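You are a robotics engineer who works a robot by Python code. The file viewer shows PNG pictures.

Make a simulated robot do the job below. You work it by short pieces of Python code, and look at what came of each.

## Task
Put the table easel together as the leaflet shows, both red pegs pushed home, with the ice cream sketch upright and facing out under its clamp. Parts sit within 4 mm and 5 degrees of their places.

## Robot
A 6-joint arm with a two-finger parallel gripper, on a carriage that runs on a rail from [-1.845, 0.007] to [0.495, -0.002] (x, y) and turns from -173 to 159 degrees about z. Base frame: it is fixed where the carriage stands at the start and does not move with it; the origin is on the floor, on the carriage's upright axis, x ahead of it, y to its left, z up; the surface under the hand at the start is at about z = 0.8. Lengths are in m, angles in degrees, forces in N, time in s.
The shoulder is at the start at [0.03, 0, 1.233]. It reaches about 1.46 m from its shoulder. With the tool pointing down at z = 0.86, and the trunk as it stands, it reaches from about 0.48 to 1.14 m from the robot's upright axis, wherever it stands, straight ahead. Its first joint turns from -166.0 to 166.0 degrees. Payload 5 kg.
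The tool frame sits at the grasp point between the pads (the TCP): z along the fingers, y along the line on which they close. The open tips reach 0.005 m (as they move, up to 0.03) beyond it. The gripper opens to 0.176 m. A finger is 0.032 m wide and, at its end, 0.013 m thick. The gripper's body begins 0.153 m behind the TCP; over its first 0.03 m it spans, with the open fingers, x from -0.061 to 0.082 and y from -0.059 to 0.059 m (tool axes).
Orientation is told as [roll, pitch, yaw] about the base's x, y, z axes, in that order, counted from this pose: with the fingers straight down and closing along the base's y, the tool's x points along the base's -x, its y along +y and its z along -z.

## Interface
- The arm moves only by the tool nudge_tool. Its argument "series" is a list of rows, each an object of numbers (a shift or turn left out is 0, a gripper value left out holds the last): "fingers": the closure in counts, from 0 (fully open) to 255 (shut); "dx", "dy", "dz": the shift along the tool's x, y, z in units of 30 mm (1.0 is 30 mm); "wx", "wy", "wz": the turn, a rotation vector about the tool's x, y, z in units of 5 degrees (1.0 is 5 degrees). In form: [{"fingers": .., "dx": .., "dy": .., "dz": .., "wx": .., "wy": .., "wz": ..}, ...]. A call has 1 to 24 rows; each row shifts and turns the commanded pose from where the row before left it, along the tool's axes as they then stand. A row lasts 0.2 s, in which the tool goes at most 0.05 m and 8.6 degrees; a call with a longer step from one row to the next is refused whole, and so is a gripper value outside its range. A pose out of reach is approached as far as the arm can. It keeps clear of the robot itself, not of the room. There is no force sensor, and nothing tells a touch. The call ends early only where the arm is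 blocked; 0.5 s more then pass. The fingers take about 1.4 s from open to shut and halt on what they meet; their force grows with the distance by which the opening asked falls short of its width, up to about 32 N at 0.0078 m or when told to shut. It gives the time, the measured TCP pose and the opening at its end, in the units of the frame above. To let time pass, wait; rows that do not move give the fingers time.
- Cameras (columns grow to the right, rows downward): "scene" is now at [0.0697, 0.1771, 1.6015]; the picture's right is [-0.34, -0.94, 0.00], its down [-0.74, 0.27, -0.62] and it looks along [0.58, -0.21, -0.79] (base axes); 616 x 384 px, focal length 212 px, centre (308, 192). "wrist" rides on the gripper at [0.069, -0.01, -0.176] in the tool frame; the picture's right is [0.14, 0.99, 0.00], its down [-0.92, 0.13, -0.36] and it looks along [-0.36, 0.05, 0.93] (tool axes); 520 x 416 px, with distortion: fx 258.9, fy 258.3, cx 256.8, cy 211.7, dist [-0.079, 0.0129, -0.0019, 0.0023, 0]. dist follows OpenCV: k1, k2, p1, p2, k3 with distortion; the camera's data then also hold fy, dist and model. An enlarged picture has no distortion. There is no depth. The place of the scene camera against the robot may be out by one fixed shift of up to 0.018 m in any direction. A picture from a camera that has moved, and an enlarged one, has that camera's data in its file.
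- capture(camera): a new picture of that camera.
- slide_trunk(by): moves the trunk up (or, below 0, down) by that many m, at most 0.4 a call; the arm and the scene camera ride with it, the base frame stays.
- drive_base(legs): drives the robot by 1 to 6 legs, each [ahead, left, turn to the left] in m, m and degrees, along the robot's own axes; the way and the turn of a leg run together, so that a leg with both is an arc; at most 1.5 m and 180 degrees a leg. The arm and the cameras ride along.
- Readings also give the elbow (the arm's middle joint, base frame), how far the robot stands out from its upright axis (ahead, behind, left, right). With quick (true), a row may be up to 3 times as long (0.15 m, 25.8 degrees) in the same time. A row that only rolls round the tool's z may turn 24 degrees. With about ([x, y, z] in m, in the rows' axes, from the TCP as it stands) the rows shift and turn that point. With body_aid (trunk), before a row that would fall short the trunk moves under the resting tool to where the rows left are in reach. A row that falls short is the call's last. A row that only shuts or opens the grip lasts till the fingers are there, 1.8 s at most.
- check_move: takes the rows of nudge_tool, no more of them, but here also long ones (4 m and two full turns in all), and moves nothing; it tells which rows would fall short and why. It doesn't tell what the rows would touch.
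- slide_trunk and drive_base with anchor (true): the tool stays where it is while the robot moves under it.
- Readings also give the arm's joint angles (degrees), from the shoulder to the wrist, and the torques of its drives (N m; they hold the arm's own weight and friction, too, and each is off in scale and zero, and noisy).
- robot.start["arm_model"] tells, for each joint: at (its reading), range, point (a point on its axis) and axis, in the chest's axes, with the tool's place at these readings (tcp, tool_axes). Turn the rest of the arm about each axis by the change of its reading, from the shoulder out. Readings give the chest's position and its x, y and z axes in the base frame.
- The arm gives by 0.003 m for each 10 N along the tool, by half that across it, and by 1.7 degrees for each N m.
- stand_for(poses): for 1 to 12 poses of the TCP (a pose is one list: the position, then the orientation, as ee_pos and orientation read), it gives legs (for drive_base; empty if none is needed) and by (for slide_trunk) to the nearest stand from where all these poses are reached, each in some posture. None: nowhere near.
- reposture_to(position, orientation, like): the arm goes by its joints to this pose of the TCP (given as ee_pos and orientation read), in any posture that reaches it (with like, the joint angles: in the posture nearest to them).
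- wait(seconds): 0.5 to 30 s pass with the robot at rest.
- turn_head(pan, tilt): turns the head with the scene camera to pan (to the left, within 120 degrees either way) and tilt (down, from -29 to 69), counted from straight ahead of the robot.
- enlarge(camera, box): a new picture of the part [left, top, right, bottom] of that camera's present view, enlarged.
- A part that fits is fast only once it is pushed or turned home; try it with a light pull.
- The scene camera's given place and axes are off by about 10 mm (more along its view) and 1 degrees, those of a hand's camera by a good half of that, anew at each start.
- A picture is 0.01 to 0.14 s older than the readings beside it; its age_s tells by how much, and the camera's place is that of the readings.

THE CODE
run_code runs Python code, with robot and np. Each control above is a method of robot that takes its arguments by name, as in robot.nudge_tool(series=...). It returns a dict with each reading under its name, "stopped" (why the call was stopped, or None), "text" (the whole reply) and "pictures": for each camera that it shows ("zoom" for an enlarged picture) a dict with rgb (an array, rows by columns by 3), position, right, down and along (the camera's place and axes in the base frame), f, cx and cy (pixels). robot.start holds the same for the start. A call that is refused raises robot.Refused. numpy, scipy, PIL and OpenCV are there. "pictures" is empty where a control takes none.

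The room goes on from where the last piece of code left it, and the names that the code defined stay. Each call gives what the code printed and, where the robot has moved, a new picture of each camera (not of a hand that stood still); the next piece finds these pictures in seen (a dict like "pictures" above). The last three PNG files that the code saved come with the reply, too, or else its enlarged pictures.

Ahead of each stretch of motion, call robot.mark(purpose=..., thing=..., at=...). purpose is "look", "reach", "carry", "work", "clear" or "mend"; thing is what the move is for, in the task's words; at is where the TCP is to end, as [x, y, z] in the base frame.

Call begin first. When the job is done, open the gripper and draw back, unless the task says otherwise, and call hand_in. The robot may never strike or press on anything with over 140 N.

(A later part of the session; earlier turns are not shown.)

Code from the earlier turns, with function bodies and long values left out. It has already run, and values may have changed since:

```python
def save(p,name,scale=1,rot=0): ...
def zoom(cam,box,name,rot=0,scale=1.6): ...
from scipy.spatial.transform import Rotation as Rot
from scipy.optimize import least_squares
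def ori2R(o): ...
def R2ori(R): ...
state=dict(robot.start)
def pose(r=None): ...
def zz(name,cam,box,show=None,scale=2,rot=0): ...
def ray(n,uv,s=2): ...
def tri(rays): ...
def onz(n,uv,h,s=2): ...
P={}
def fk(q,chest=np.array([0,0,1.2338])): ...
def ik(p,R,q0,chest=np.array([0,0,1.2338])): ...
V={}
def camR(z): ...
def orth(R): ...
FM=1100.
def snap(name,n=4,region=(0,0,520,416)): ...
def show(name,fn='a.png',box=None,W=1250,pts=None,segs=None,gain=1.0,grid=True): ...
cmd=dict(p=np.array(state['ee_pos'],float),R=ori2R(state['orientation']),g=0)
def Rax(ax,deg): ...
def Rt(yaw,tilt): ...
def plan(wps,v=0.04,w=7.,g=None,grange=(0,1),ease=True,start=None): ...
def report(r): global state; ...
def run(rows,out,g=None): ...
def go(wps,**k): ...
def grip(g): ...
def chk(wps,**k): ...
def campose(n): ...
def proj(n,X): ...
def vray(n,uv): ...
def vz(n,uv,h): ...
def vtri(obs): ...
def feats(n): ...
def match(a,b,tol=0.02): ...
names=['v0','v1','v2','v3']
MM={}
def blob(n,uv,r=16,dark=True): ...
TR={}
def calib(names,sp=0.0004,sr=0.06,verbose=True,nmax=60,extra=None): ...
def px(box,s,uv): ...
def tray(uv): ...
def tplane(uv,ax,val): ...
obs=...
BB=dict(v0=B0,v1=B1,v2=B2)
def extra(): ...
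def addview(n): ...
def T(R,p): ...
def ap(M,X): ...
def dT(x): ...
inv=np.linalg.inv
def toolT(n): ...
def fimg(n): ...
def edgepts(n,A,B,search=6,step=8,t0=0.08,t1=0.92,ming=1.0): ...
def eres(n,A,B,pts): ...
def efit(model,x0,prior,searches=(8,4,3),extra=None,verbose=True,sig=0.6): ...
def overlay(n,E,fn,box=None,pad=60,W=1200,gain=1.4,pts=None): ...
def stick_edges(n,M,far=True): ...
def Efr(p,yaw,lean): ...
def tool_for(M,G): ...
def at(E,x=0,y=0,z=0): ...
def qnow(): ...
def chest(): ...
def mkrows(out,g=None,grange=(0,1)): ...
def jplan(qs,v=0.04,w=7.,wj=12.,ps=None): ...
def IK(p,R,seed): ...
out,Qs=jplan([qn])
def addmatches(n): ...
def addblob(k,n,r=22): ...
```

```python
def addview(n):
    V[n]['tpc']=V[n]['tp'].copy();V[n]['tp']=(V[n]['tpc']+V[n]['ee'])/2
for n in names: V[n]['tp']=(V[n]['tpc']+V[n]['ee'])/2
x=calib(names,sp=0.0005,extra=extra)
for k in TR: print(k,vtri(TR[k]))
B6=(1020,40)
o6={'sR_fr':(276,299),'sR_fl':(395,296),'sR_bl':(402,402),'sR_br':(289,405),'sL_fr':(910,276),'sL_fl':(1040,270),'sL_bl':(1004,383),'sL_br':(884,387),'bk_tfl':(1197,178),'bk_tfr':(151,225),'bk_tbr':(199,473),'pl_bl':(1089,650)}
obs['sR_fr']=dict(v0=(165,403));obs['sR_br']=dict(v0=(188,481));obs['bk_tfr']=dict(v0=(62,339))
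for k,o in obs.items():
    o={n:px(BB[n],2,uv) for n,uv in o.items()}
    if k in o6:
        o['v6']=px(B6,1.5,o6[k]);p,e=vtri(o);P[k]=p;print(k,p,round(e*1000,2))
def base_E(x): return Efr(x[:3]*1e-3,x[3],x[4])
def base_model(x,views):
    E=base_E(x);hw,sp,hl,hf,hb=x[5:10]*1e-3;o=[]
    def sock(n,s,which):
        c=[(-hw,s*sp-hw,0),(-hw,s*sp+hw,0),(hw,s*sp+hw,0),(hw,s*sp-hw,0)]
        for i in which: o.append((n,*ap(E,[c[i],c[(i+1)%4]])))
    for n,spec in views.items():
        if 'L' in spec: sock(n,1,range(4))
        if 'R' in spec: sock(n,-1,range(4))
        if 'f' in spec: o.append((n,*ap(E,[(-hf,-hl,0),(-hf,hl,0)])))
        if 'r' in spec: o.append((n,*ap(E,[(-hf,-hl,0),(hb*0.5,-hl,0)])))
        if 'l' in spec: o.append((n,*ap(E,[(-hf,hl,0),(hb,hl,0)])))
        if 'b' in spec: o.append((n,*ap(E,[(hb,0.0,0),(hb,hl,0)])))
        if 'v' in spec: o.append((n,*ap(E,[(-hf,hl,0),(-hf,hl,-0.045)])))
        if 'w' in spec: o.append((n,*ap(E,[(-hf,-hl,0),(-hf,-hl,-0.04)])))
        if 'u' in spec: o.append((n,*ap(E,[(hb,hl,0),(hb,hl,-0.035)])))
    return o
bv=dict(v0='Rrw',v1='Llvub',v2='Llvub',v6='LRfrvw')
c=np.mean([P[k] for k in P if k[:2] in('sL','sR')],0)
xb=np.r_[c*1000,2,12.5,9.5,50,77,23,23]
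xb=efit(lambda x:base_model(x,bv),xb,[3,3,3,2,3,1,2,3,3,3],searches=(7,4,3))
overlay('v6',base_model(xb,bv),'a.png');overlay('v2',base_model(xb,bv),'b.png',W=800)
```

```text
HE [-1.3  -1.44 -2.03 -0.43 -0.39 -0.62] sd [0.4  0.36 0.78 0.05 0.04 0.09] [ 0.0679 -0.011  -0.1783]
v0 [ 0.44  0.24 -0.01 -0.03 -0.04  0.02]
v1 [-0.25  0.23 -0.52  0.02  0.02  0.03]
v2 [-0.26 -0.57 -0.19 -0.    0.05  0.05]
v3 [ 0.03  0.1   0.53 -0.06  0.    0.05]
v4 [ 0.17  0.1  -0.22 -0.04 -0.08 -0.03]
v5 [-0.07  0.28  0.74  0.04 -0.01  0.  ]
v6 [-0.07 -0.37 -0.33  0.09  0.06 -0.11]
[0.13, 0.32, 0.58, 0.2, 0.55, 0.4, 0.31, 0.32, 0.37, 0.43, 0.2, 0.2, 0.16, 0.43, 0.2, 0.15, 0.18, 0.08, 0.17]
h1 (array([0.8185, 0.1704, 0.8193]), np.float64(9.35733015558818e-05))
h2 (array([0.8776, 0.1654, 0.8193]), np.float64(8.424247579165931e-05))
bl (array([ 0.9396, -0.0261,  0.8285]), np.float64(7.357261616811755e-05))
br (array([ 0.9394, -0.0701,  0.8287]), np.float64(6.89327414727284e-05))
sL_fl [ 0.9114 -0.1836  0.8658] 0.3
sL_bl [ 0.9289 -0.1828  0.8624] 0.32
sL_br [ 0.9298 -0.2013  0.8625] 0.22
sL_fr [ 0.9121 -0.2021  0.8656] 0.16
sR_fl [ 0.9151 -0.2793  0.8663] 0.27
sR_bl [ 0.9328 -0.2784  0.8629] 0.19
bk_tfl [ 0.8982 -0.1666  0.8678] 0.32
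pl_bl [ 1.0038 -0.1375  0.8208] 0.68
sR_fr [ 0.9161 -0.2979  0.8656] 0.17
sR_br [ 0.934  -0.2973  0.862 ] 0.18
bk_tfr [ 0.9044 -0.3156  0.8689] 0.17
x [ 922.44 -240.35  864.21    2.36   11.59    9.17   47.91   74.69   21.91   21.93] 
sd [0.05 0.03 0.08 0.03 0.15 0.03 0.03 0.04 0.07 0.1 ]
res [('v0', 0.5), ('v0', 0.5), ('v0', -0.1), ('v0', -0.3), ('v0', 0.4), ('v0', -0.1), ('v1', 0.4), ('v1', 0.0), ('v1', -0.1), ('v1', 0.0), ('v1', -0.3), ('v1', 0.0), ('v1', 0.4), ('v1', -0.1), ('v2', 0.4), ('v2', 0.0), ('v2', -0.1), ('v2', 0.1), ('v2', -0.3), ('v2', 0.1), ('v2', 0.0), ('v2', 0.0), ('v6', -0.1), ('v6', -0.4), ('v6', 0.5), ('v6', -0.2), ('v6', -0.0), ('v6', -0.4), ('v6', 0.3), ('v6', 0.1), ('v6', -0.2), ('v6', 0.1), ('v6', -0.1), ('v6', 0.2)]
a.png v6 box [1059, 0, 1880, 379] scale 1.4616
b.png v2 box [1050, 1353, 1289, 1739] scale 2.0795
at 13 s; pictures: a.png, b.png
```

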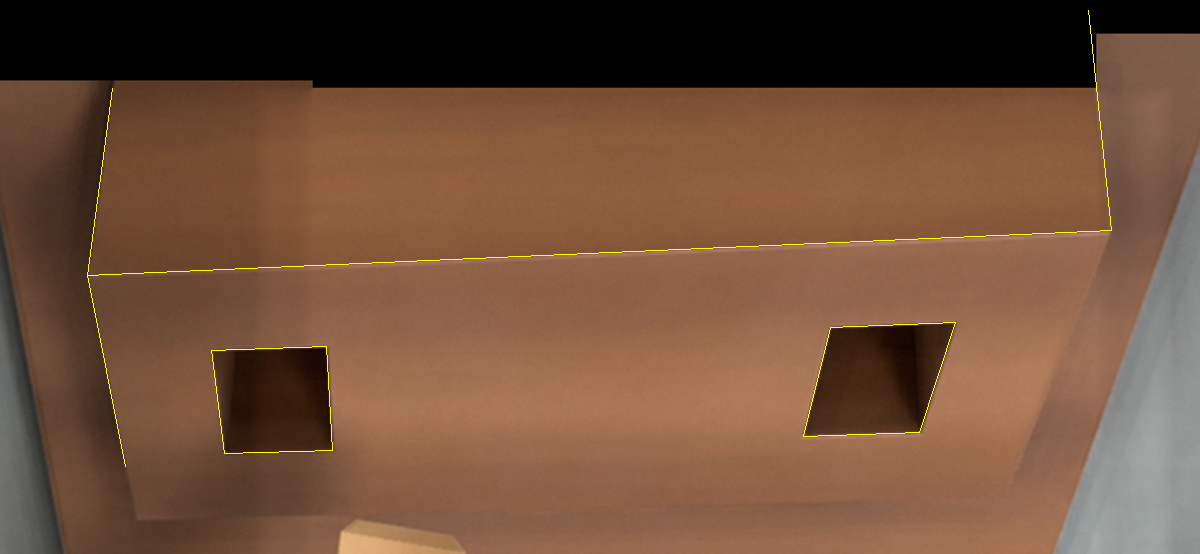

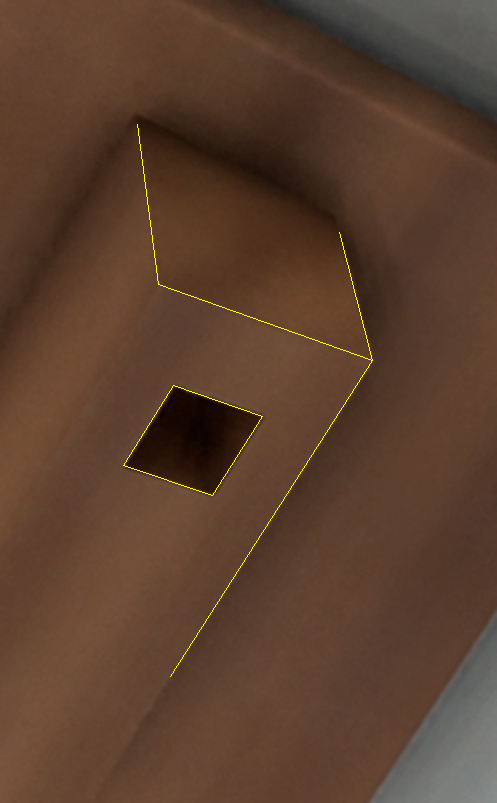

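```python
EA=base_E(xb);SP=0.048
RS=np.array([[0,0,-1],[1,0,0],[0,-1,0]]).T
def lying(x): return T(Rax([0,0,1],x[3])@RS,x[:3]*1e-3)
def s2model(x):
    M=lying(x);w,Ln=x[4]*1e-3,x[5]*1e-3;o=[]
    def L(n,a,b): o.append((n,*ap(M,[a,b])))
    for n,z0,z1,sides in [('v0',0.01,0.32,(1,)),('v1',0.01,0.32,(1,)),('v2',0.01,0.12,(1,)),('v3',0.01,0.11,(1,)),('v3',0.29,0.325,(1,)),('v4',0.01,0.11,(1,)),('v5',0.2,0.325,(1,))]:
        L(n,(-w,w,z0),(-w,w,z1)); L(n,(w,-w,z0),(w,-w,z1))
    for n in['v2','v3','v4']: L(n,(-w+0.002,-0.006,0),(-w+0.002,0.006,0))
    for n in['v0','v2','v3']: L(n,(-w+0.003,-0.005,Ln),(-w+0.003,0.005,Ln))
    return o
h2=vtri(TR['h2'])[0]
xs2=efit(s2model,[874,235.5,810.3,3.15,9,335,70],[3,3,3,1,1,5,3],extra=lambda x:(ap(lying(x),(-x[4]*1e-3,0,x[6]*1e-3))[0]-h2)/0.0002)
overlay('v3',s2model(xs2),'a.png')
```

```text
x [873.5  235.19 810.34   3.26   8.85 334.67  69.89] 
sd [0.06 0.13 0.16 0.01 0.02 0.19 0.23]
res [('v0', 0.1), ('v0', 0.2), ('v1', 0.1), ('v1', 0.3), ('v2', -0.0), ('v2', -0.0), ('v3', -0.0), ('v3', -0.3), ('v3', -0.6), ('v3', 0.1), ('v4', 0.4), ('v4', -0.1), ('v5', 0.2), ('v5', 0.1), ('v2', -0.2), ('v3', 0.1), ('v4', 0.1), ('v0', -0.2), ('v2', -0.1), ('v3', 0.1)]
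a.png v3 box [1364, 363, 1613, 1692] scale 0.8996
at 13 s; pictures: a.png
```

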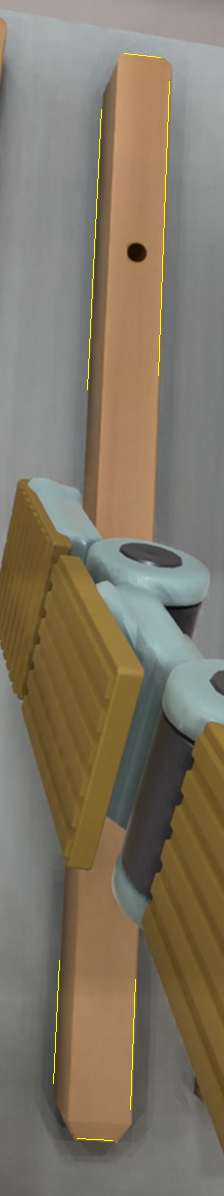

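```python
SW=0.00885;SH=0.0699
def stick_edges(n,M,far=True):
    E=[]
    for s in(-1,1):
        E.append((n,*ap(M,[(-SW,s*SW,0.005),(-SW,s*SW,0.112)])))
        if far: E.append((n,*ap(M,[(-SW,s*SW,0.215),(-SW,s*SW,0.265)])))
    E.append((n,*ap(M,[(-SW+0.002,-0.006,0),(-SW+0.002,0.006,0)])))
    return E
M0=lying(np.array([819.0,240.3,810.3,0]))
hp=blob('v4',(1295,665),r=26)
xs=efit(lambda x:stick_edges('v4',M0@dT(x)),np.zeros(6),[0.2,3,3,2,0.05,0.3],extra=lambda x:(proj('v4',ap(M0@dT(x),(-SW,0,SH)))[0]-hp)/0.3)
Ms=M0@dT(xs);G1=inv(toolT('v4'))@Ms;print(G1,hp)
def refit_stick(n,G,s0=0.14,far=True):
    hp=blob(n,proj(n,ap(toolT(n)@G,(-SW,0,SH)))[0],r=26);C=T(np.eye(3),[0,0,s0])
    Mx=lambda x:toolT(n)@G@C@dT(x)@inv(C)
    x=efit(lambda x:stick_edges(n,Mx(x),far),np.zeros(6),[0.3,0.5,0.5,1,2,0.3],extra=lambda x:(proj(n,ap(Mx(x),(-SW,0,SH)))[0]-hp)/0.3)
    G2=inv(toolT(n))@Mx(x);print(n,hp,'end moved',((inv(G)@G2)[:3,3]*1000).round(2));return G2
for n in['v4','v5','v6']: G1b=refit_stick(n,G1)
show('v4','a.png',(1200,330,1420,1000),W=440,gain=1.5);show('v6','b.png',(1200,330,1420,1000),W=440,gain=1.8)
```

```text
x [-0.11  0.97  0.09  0.36 -0.02  0.02] 
sd [0.16 0.07 0.12 0.02 0.05 0.29]
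res [('v4', 0.4), ('v4', 2.1), ('v4', -0.2), ('v4', -0.4), ('v4', 0.1)]
[[-0.5032 -0.0035 -0.8642  0.11  ]
 [-0.002   1.     -0.0029  0.0003]
 [ 0.8642  0.0002 -0.5032  0.0939]
 [ 0.      0.      0.      1.    ]] [1296.0113  666.1344]
x [-0.3  -0.03  0.1   0.01 -0.09  0.02] 
sd [0.28 0.06 0.14 0.02 0.09 0.29]
res [('v4', 0.4), ('v4', 1.8), ('v4', -0.2), ('v4', -0.5), ('v4', 0.0)]
v4 [1296.0113  666.1344] end moved [-0.09  0.01  0.1 ]
x [-0.13 -0.07  0.2   0.05  0.03  0.04] 
sd [0.28 0.06 0.14 0.02 0.09 0.29]
res [('v5', 1.4), ('v5', 0.1), ('v5', -0.4), ('v5', -2.2), ('v5', 0.0)]
v5 [1295.9517  666.746 ] end moved [-0.21  0.06  0.2 ]
x [-0.26 -0.    0.66 -0.02  0.26  0.07] 
sd [0.28 0.06 0.14 0.02 0.09 0.29]
res [('v6', 1.4), ('v6', 0.5), ('v6', -0.2), ('v6', -1.7), ('v6', -0.1)]
v6 [1295.8503  668.1873] end moved [-0.9  -0.05  0.66]
a.png v4 box [1200, 330, 1420, 1000] scale 2.0
b.png v6 box [1200, 330, 1420, 1000] scale 2.0
at 13 s; pictures: a.png, b.png
```

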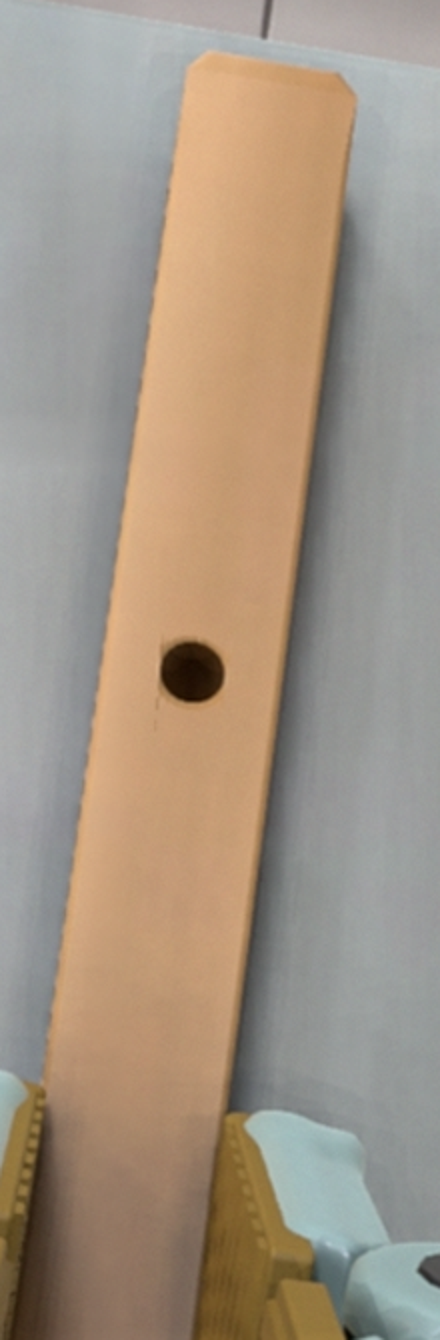

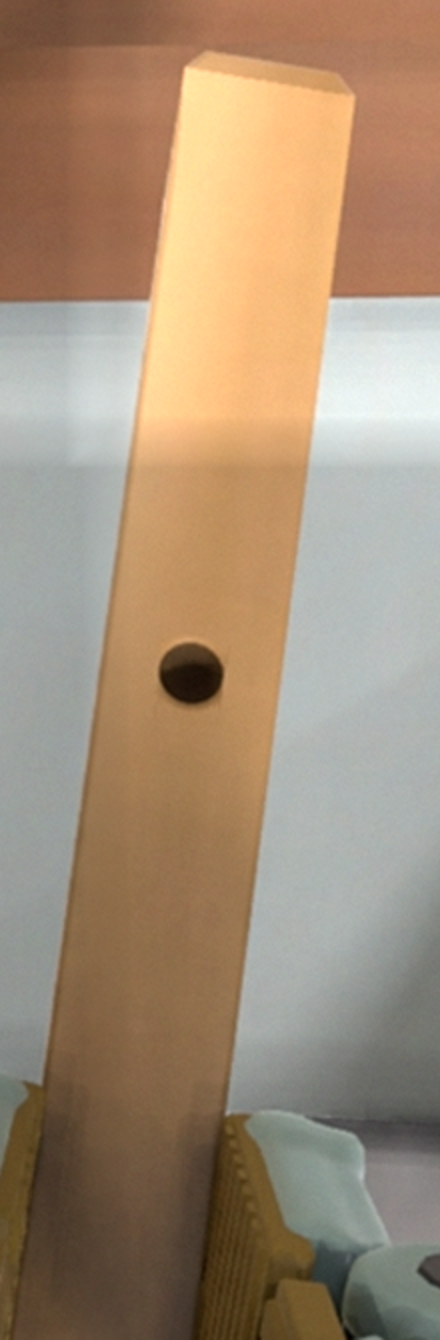

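```python
def snapr(name,region=(130,0,390,208),n=2):
    v=snap(name,n,region);addview(name);return v
r=go([tool_for(at(EA,0,-SP,0.022),G1),tool_for(at(EA,0,-SP,0.008),G1)],v=0.02,w=4)
snap('v7');addview('v7');addmatches('v7')
for k in['bl','br']:
    uv=proj('v7',vtri(TR[k])[0])[0];print(k,uv)
def calib1(n,sp=0.0005,sr=0.07):
    "refine one view's pose against points triangulated from the earlier views"
    X=[];U=[]
    for a in names:
        if a==n or 'tp2' not in V[a]: continue
        if (a,n) in MM: X.append((a,np.array([m[0] for m in MM[a,n]]),np.array([m[1] for m in MM[a,n]])))
    def rays(n,k):
        C,Rc=campose(n);v=V[n];d=np.c_[(k[:,0]-v['cx'])/v['f'],(k[:,1]-v['cy'])/v['f'],np.ones(len(k))]@Rc.T
        return C,d/np.linalg.norm(d,axis=1)[:,None]
    def f(y,c):
        V[n]['tp2']=V[n]['tp']+y[:3]*1e-3;V[n]['tR2']=Rot.from_rotvec(np.radians(y[3:])).as_matrix()@V[n]['tR'];o=[]
        for a,ka,kb in X:
            Ca,da=rays(a,ka);Cb,db=rays(n,kb)
            if np.linalg.norm(Cb-Ca)<0.02: continue
            t=(Cb-Ca)/np.linalg.norm(Cb-Ca);na=np.cross(t,da);nb=np.cross(t,db)
            e=(na*db).sum(1)/np.sqrt((na**2).sum(1)+(nb**2).sum(1))*FM/0.5
            o.append(min(1,np.sqrt(60/len(e)))*np.sign(e)*c*np.sqrt(np.log1p((e/c)**2)))
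        return np.concatenate(o+[y[:3]/(sp*1e3),y[3:]/sr])
    y=np.zeros(6)
    for c in(5,1): s=least_squares(f,y,args=(c,),x_scale=[1,1,1,.1,.1,.1]);y=s.x
    f(y,1);print(n,'corr',y.round(2),'sd',np.sqrt(np.diag(np.linalg.inv(s.jac.T@s.jac))).round(2),'vs cmd mm',((V[n]['tp2']-cmd['p'])*1000).round(2),'deg',np.degrees(Rot.from_matrix(V[n]['tR2']@cmd['R'].T).as_rotvec()).round(2))
calib1('v7')
def rel(E,M): X=inv(E)@M;return (X[:3,3]*1000).round(2),np.degrees(Rot.from_matrix(X[:3,:3]).as_rotvec()).round(2)
print(rel(at(EA,0,-SP),toolT('v7')@G1))
overlay('v7',base_model(xb,dict(v7='LRfr'))+stick_edges('v7',toolT('v7')@G1,False),'a.png',box=(1100,100,2000,600),W=1350)
```

```text
t 14.3 stopped None pos [ 0.9282 -0.2873  1.0171] ori [-0.2, -48.4, 2.8] grip 0.018
  err mm [-1.106   0.7133  0.4474] deg [ 0.02 -0.2   0.14] q [24.6, 45.5, 0.0, 112.2, -42.9, -29.9, 19.9] tq [-3.54, -89.05, -3.54, -15.26, 0.97, -1.4, 0.02] chest [0.0001, 0.0001, 1.2338]
bl [2308.0124  515.7611]
br [2155.7103  482.0147]
v7 corr [ 1.5  -0.05  1.01  0.   -0.24  0.02] sd [0.2  0.18 0.19 0.02 0.05 0.02] vs cmd mm [0.27 1.17 1.27] deg [-0.16 -0.42  0.02]
(array([1.07, 0.72, 9.5 ]), array([-0.17, -0.41, -0.01]))
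a.png v7 box [1100, 100, 2000, 600] scale 1.5
at 14 s; pictures: scene, wrist, a.png
```

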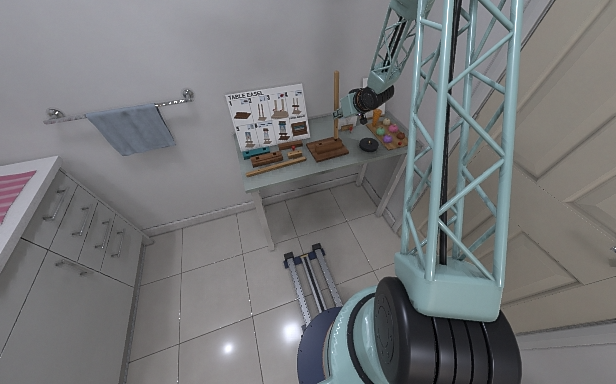

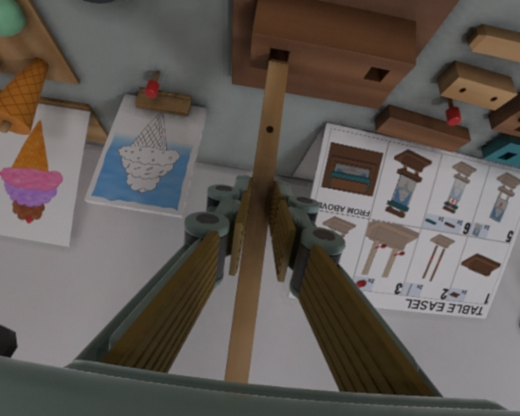

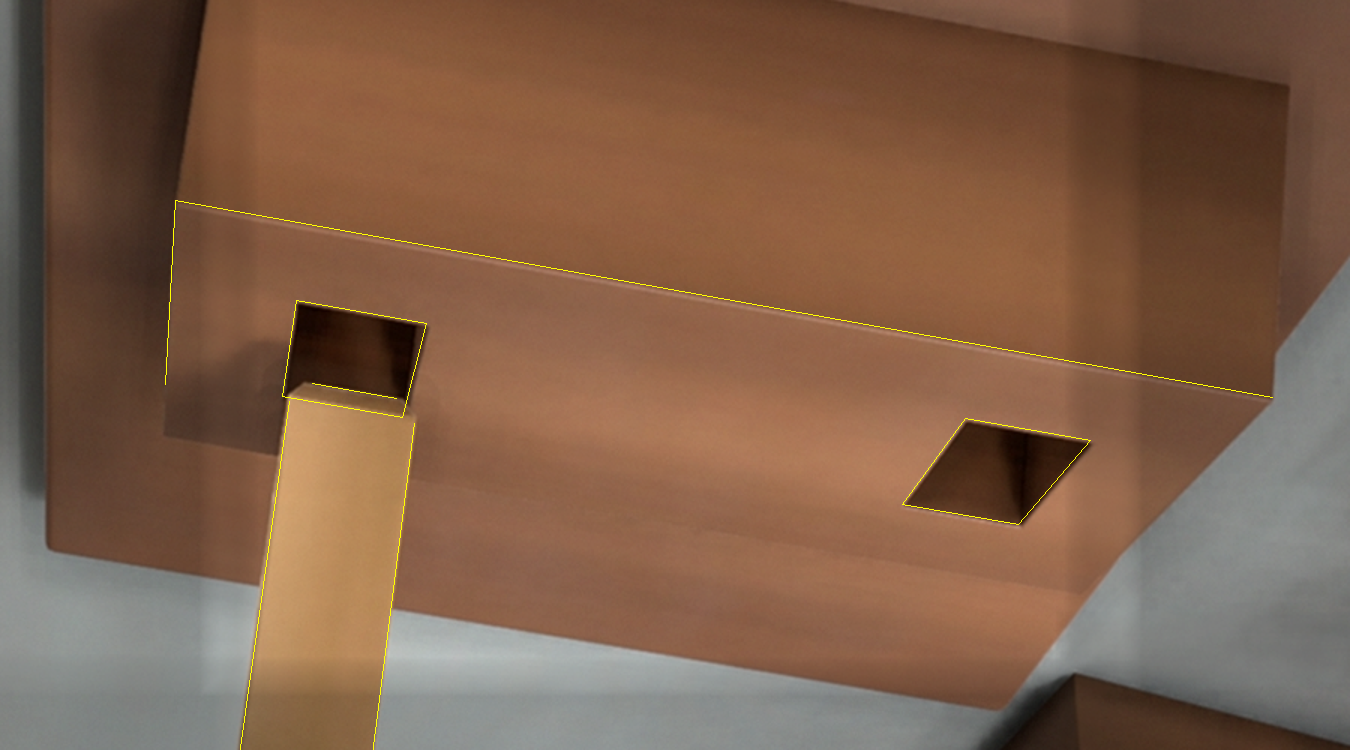

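```python
def corr(M,dx=0,dy=0,rx=0,ry=0,rz=0): return M@dT([dx,dy,0,rx,ry,rz])
tg=lambda z:tool_for(corr(at(EA,0,-SP,z),-0.8,-0.6,0.1,0.3),G1)
tq0=np.array(state['joint torques'])
robot.mark(purpose='work',thing='first upright into its socket',at=list(tg(-0.04)[0]))
r=go([tg(0.002),tg(-0.03)],v=0.008)
def look(n):
    snap(n);addview(n);addmatches(n);calib1(n)
look('v8')
print(rel(at(EA,0,-SP),toolT('v8')@G1),blob('v8',(1295,665),r=26))
overlay('v8',base_model(xb,dict(v8='LRfr'))+stick_edges('v8',toolT('v8')@G1,False),'a.png',box=(1100,200,2000,750),W=1350)
```

```text
t 15.8 stopped None pos [ 0.9223 -0.2891  0.9803] ori [0.1, -47.8, 2.4] grip 0.018
  err mm [0.6147 0.0772 0.7308] deg [ 0.1   0.1  -0.01] q [25.0, 48.2, 0.0, 112.5, -40.8, -31.6, 17.1] tq [-3.39, -90.08, -2.94, -13.25, 1.41, -0.8, -0.14] chest [0.0003, 0.0001, 1.2338]
v8 corr [ 0.23  0.62  0.76 -0.05 -0.09  0.02] sd [0.1  0.11 0.16 0.02 0.04 0.01] vs cmd mm [0.9  0.71 1.76] deg [-0.02  0.01  0.04]
(array([ -0.27,   0.01, -28.1 ]), array([0.07, 0.31, 0.03])) [1295.6878  667.4002]
a.png v8 box [1100, 200, 2000, 750] scale 1.5
at 16 s; pictures: scene, wrist, a.png
```

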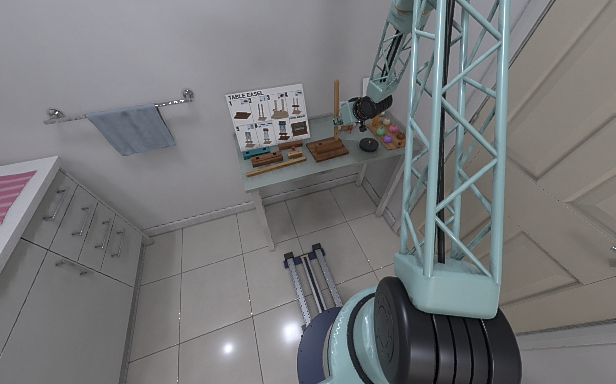

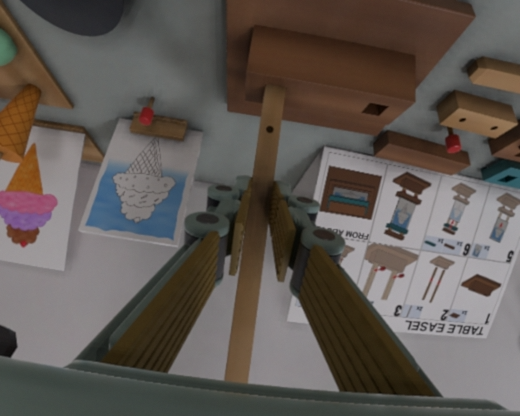

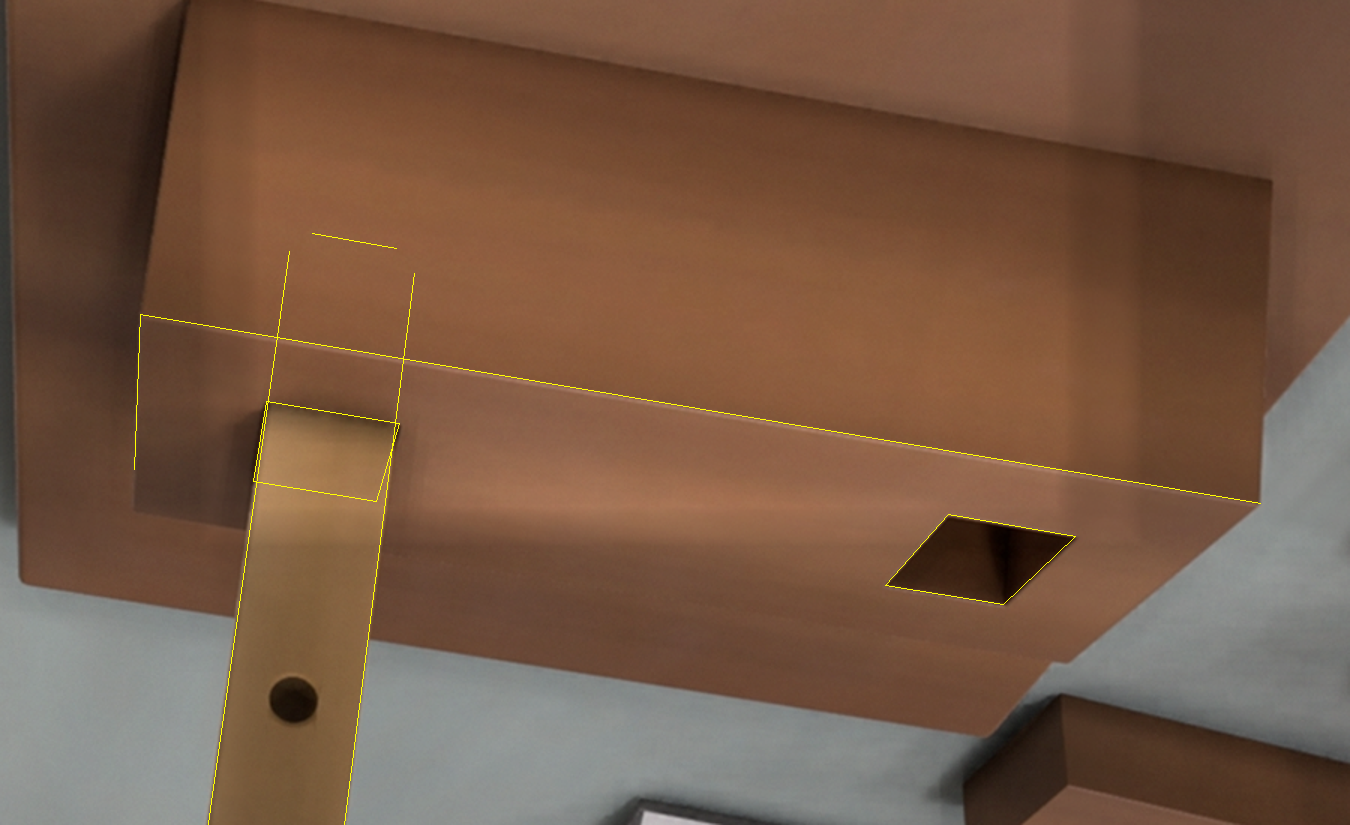

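```python
r=go([tg(-0.044)],v=0.006)
look('v9')
print(rel(at(EA,0,-SP),toolT('v9')@G1),blob('v9',(1295,665),r=26))
overlay('v9',base_model(xb,dict(v9='LRfr'))+stick_edges('v9',toolT('v9')@G1,False),'a.png',box=(1100,200,2000,750),W=1350)
```

```text
t 16.9 stopped None pos [ 0.9199 -0.29    0.9692] ori [0.0, -48.0, 2.6] grip 0.018
  err mm [ 1.0254 -0.7067  3.3453] deg [ 0.05 -0.1   0.11] q [25.1, 49.0, 0.0, 112.7, -39.8, -32.5, 15.7] tq [-1.55, -84.54, -3.56, -10.43, 0.89, -0.58, -0.07] chest [0.0002, 0.0002, 1.2339]
v9 corr [ 0.62  0.7   0.1  -0.01 -0.06 -0.05] sd [0.09 0.11 0.16 0.02 0.04 0.01] vs cmd mm [1.34 0.57 3.93] deg [-0.07 -0.14  0.05]
(array([  0.1 ,  -0.27, -39.81]), array([0.02, 0.16, 0.03])) [1296.0417  667.0374]
a.png v9 box [1100, 200, 2000, 750] scale 1.5
at 17 s; pictures: scene, wrist, a.png
```

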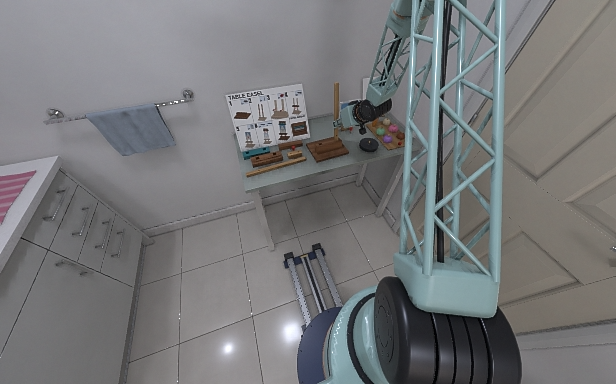

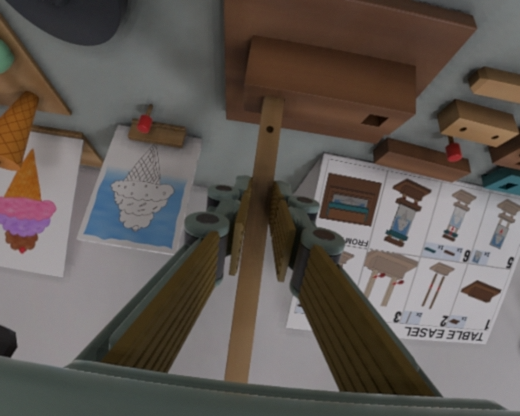

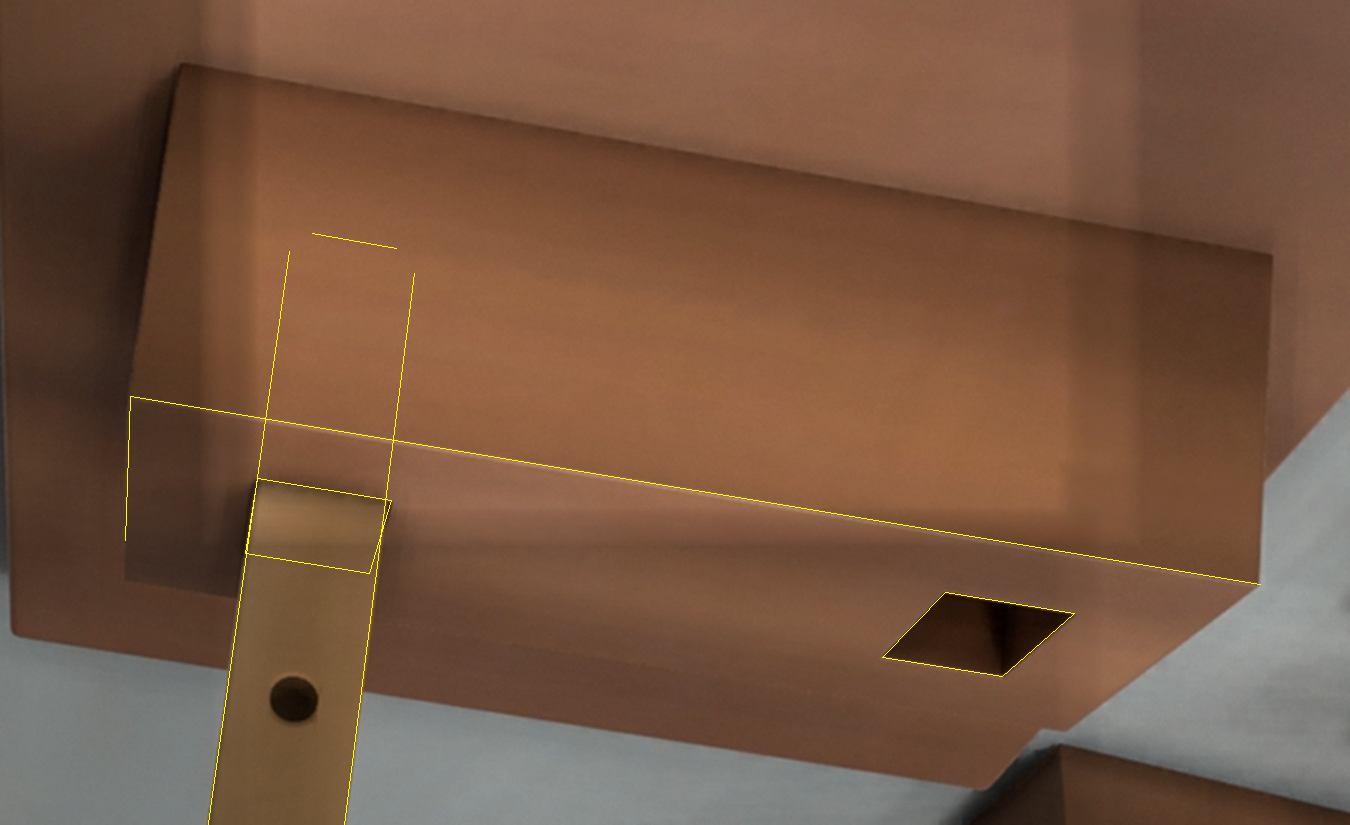

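```python
r=go([tg(-0.0475)],v=0.006)
look('v10')
print(rel(at(EA,0,-SP),toolT('v10')@G1),blob('v10',(1295,665),r=26))
overlay('v10',base_model(xb,dict(v10='LRfr'))+stick_edges('v10',toolT('v10')@G1,False),'a.png',box=(1100,200,2000,750),W=1350)
```

```text
t 17.3 stopped None pos [ 0.9198 -0.2904  0.9694] ori [0.2, -48.4, 2.6] grip 0.018
  err mm [ 1.6281 -1.0777  6.9739] deg [ 0.2  -0.49  0.26] q [25.2, 49.2, 0.0, 112.9, -39.5, -33.3, 15.3] tq [-1.55, -73.23, -3.34, -6.7, 1.11, 1.16, -0.1] chest [-0.0001, 0.0002, 1.2339]
v10 corr [ 0.5   0.83  0.16 -0.27 -0.04 -0.09] sd [0.1  0.11 0.16 0.02 0.04 0.02] vs cmd mm [1.33 0.53 7.21] deg [-0.09 -0.48  0.01]
(array([  0.25,  -0.4 , -39.95]), array([-0.01, -0.17, -0.01])) [1296.1595  667.107 ]
a.png v10 box [1100, 200, 2000, 750] scale 1.5
at 17 s; pictures: scene, wrist, a.png
```

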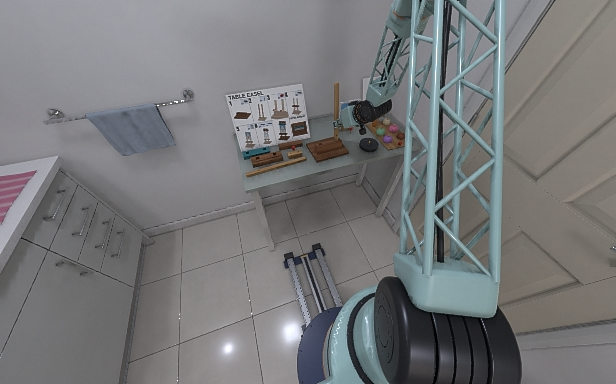

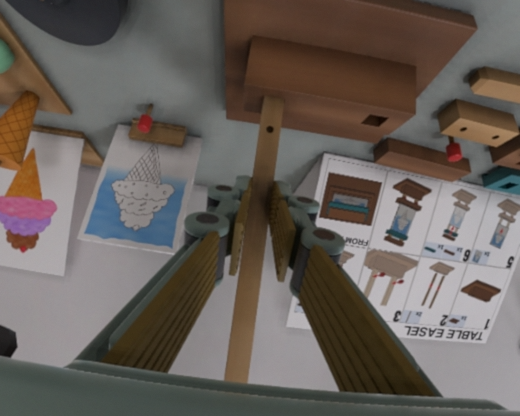

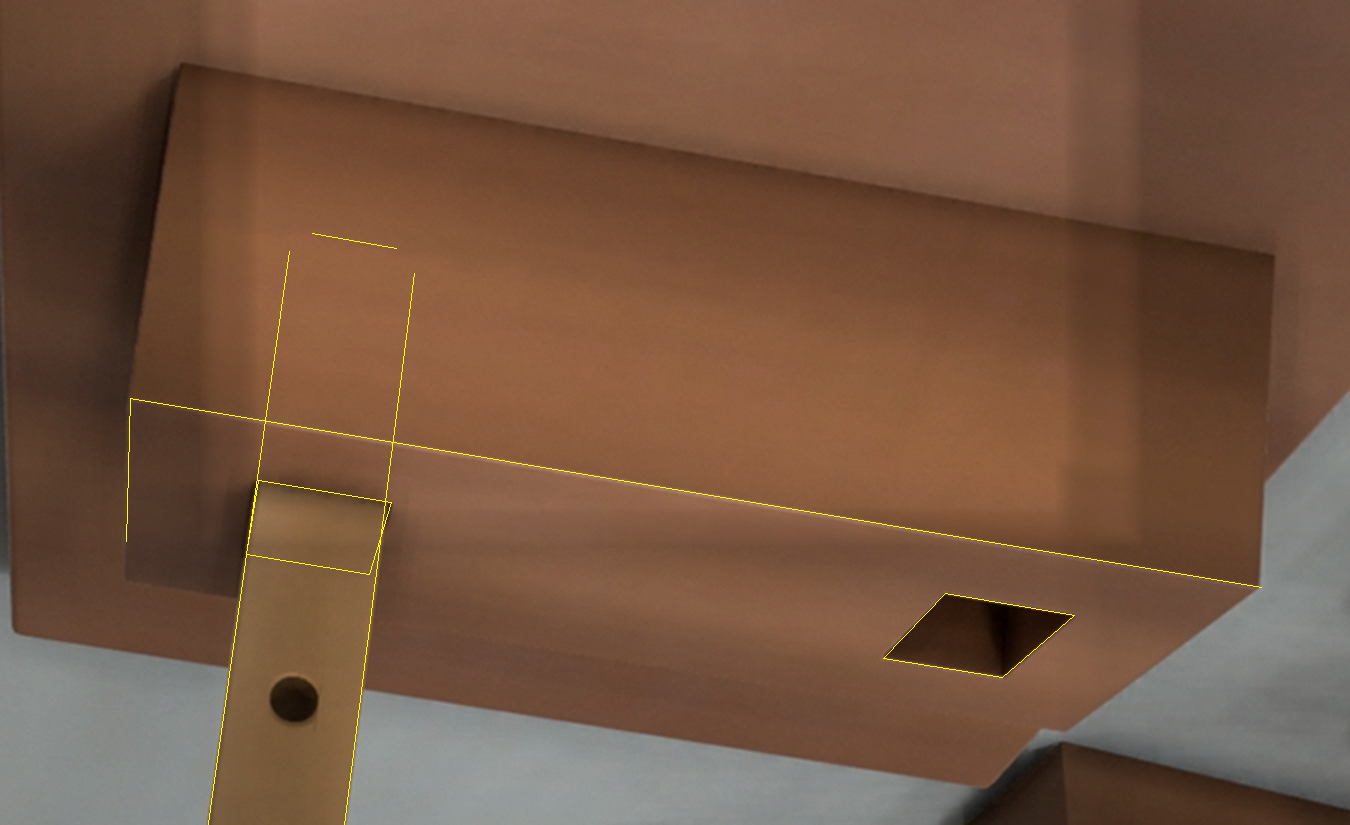

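```python
show('v4','a.png',(1720,500,2460,1620),W=740,gain=1.6)
show('v3','b.png',(1600,480,2160,1260),W=840,gain=1.6)
show('v5','c.png',(1440,30,2480,880),W=1300,gain=1.6)
```

```text
a.png v4 box [1720, 500, 2460, 1620] scale 1.0
b.png v3 box [1600, 480, 2160, 1260] scale 1.5
c.png v5 box [1440, 30, 2480, 880] scale 1.25
at 17 s; pictures: a.png, b.png, c.png
```

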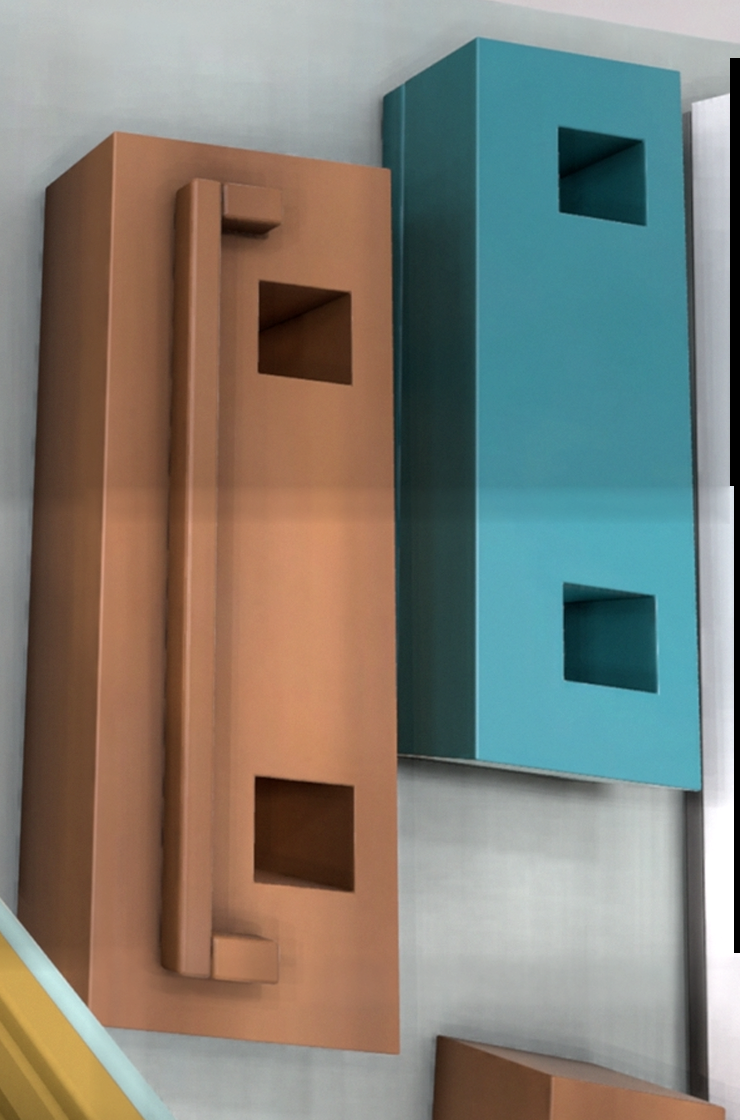

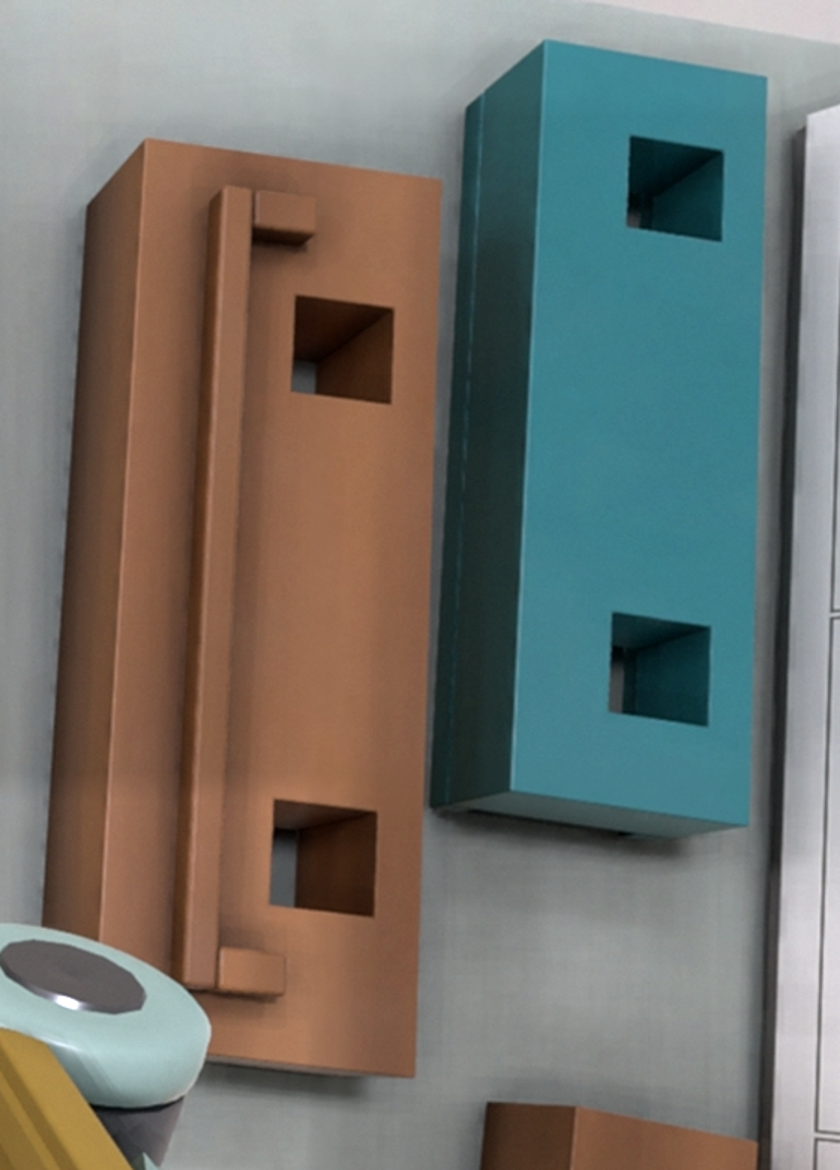

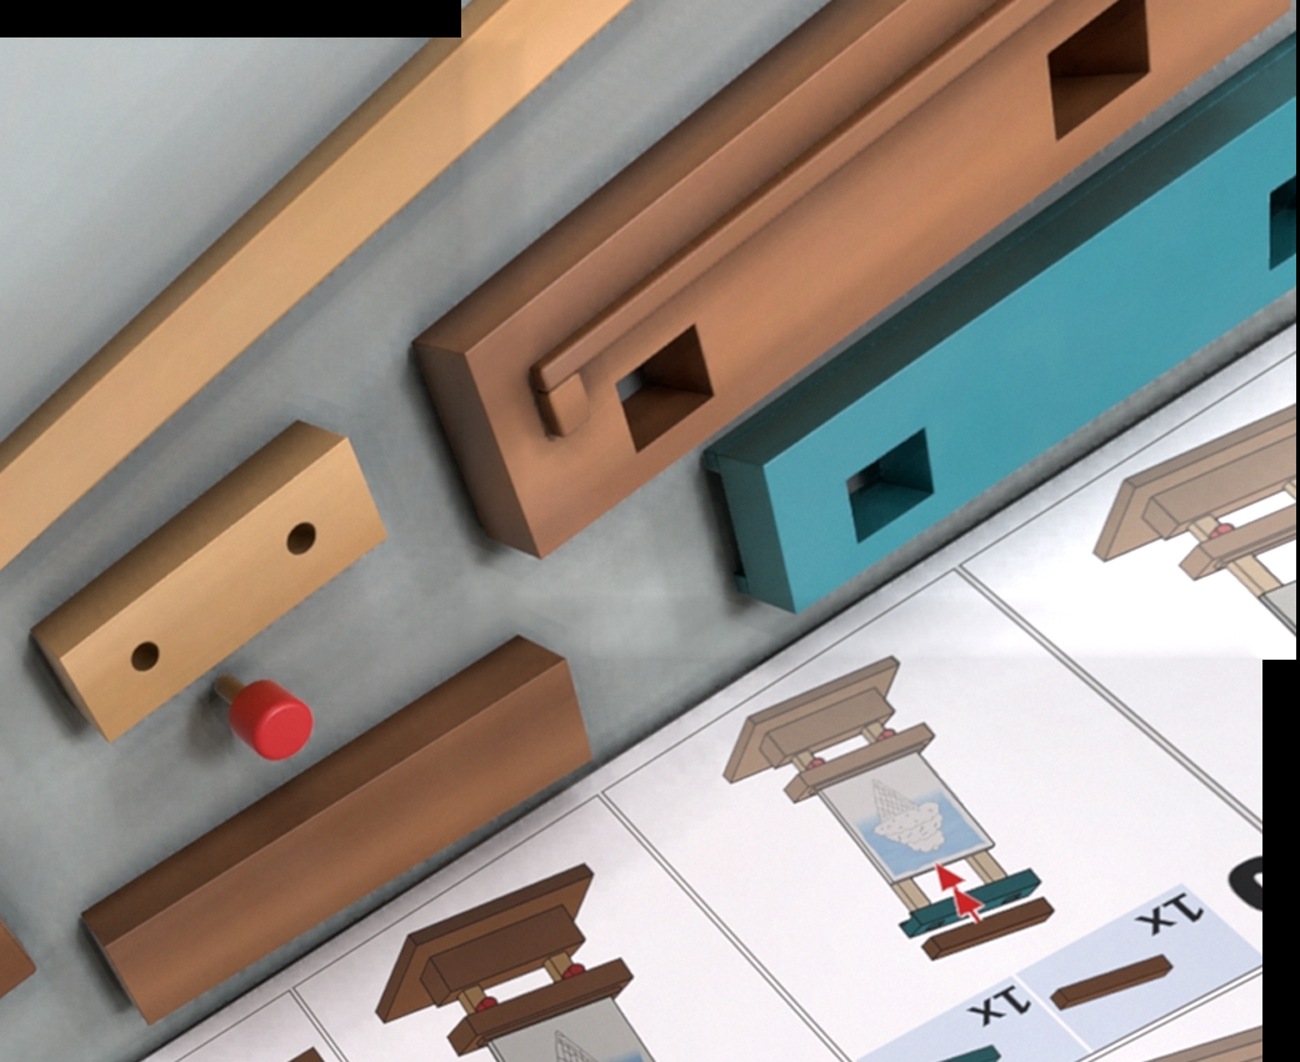

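```python
b4=(1720,500);b3=(1600,480);b5=(1440,30)
def t3(k,**o):
    oo={}
    for n,uv in o.items(): oo[n]=px(*dict(v4=(b4,1),v3=(b3,1.5),v5=(b5,1.25))[n],uv)
    P[k],e=vtri(oo);print(k,P[k],round(e*1000,2))
t3('sh_fl',v4=(116,133),v3=(147,140));t3('sh_bl',v4=(390,169),v3=(442,181));t3('sh_br',v4=(399,1053),v3=(414,1077),v5=(541,558));t3('sh_fr',v4=(89,1026),v5=(467,353))
t3('shR_fl',v4=(255,775),v3=(274,799),v5=(695,324));t3('shR_br',v4=(354,891),v3=(374,917),v5=(638,452));t3('shL_br',v4=(352,385),v3=(391,405),v5=(1058,141))
t3('lip_fr',v4=(180,976),v5=(538,370));t3('lip_br',v4=(211,978),v3=(217,989),v5=(547,391));t3('stop_bl',v4=(277,940),v3=(285,953),v5=(590,413));t3('stop_br',v4=(277,982),v3=(284,995),v5=(561,435))
t3('te_fr',v4=(476,760),v3=(512,791),v5=(765,465));t3('te_br',v4=(701,790),v3=(748,825),v5=(795,613));t3('te_fl',v4=(477,37),v3=(546,41));t3('teR_fl',v4=(564,583),v3=(612,612),v5=(926,427));t3('teR_br',v4=(658,694),v3=(708,727),v5=(858,543))
t3('te_foot',v3=(432,805),v5=(705,452))
t3('to_fl',v4=(553,1076),v3=(578,1107),v5=(567,660));t3('to_bl',v4=(724,1107),v3=(756,1141),v5=(591,758));t3('to_flb',v4=(438,1036),v3=(487,1103),v5=(519,635))
for uv in[(106,945),(150,1025)]: print(vz('v5',px(b5,1.25,uv),P['to_fl'][2]))
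```

```text
sh_fl [0.9256 0.1911 0.8264] 0.03
sh_bl [0.984  0.1931 0.8254] 0.16
sh_br [0.9859 0.0228 0.8265] 0.35
sh_fr [0.928  0.0216 0.8276] 0.05
shR_fl [0.958  0.0686 0.8263] 0.05
shR_br [0.9771 0.05   0.8267] 0.21
shL_br [0.9754 0.1459 0.8268] 0.08
lip_fr [0.9406 0.0325 0.8321] 0.36
lip_br [0.9464 0.0328 0.8323] 0.45
stop_bl [0.9583 0.0405 0.8318] 0.68
stop_br [0.9586 0.0334 0.8316] 0.74
te_fr [1.0024 0.0767 0.8252] 0.25
te_br [1.0476 0.0766 0.8248] 0.52
te_fl [1.0048 0.2274 0.8234] 0.17
teR_fl [1.0206 0.113  0.8251] 0.07
teR_br [1.0393 0.0938 0.8251] 0.28
te_foot [1.0045 0.0779 0.7998] 0.01
to_fl [1.0178 0.0216 0.8243] 0.01
to_bl [1.051  0.0196 0.8239] 0.44
to_flb [1.0172 0.0214 0.8013] 0.1
[ 1.0084 -0.1172  0.8243]
[ 1.0423 -0.1196  0.8243]
at 17 s; pictures: none, as the robot has not moved
```

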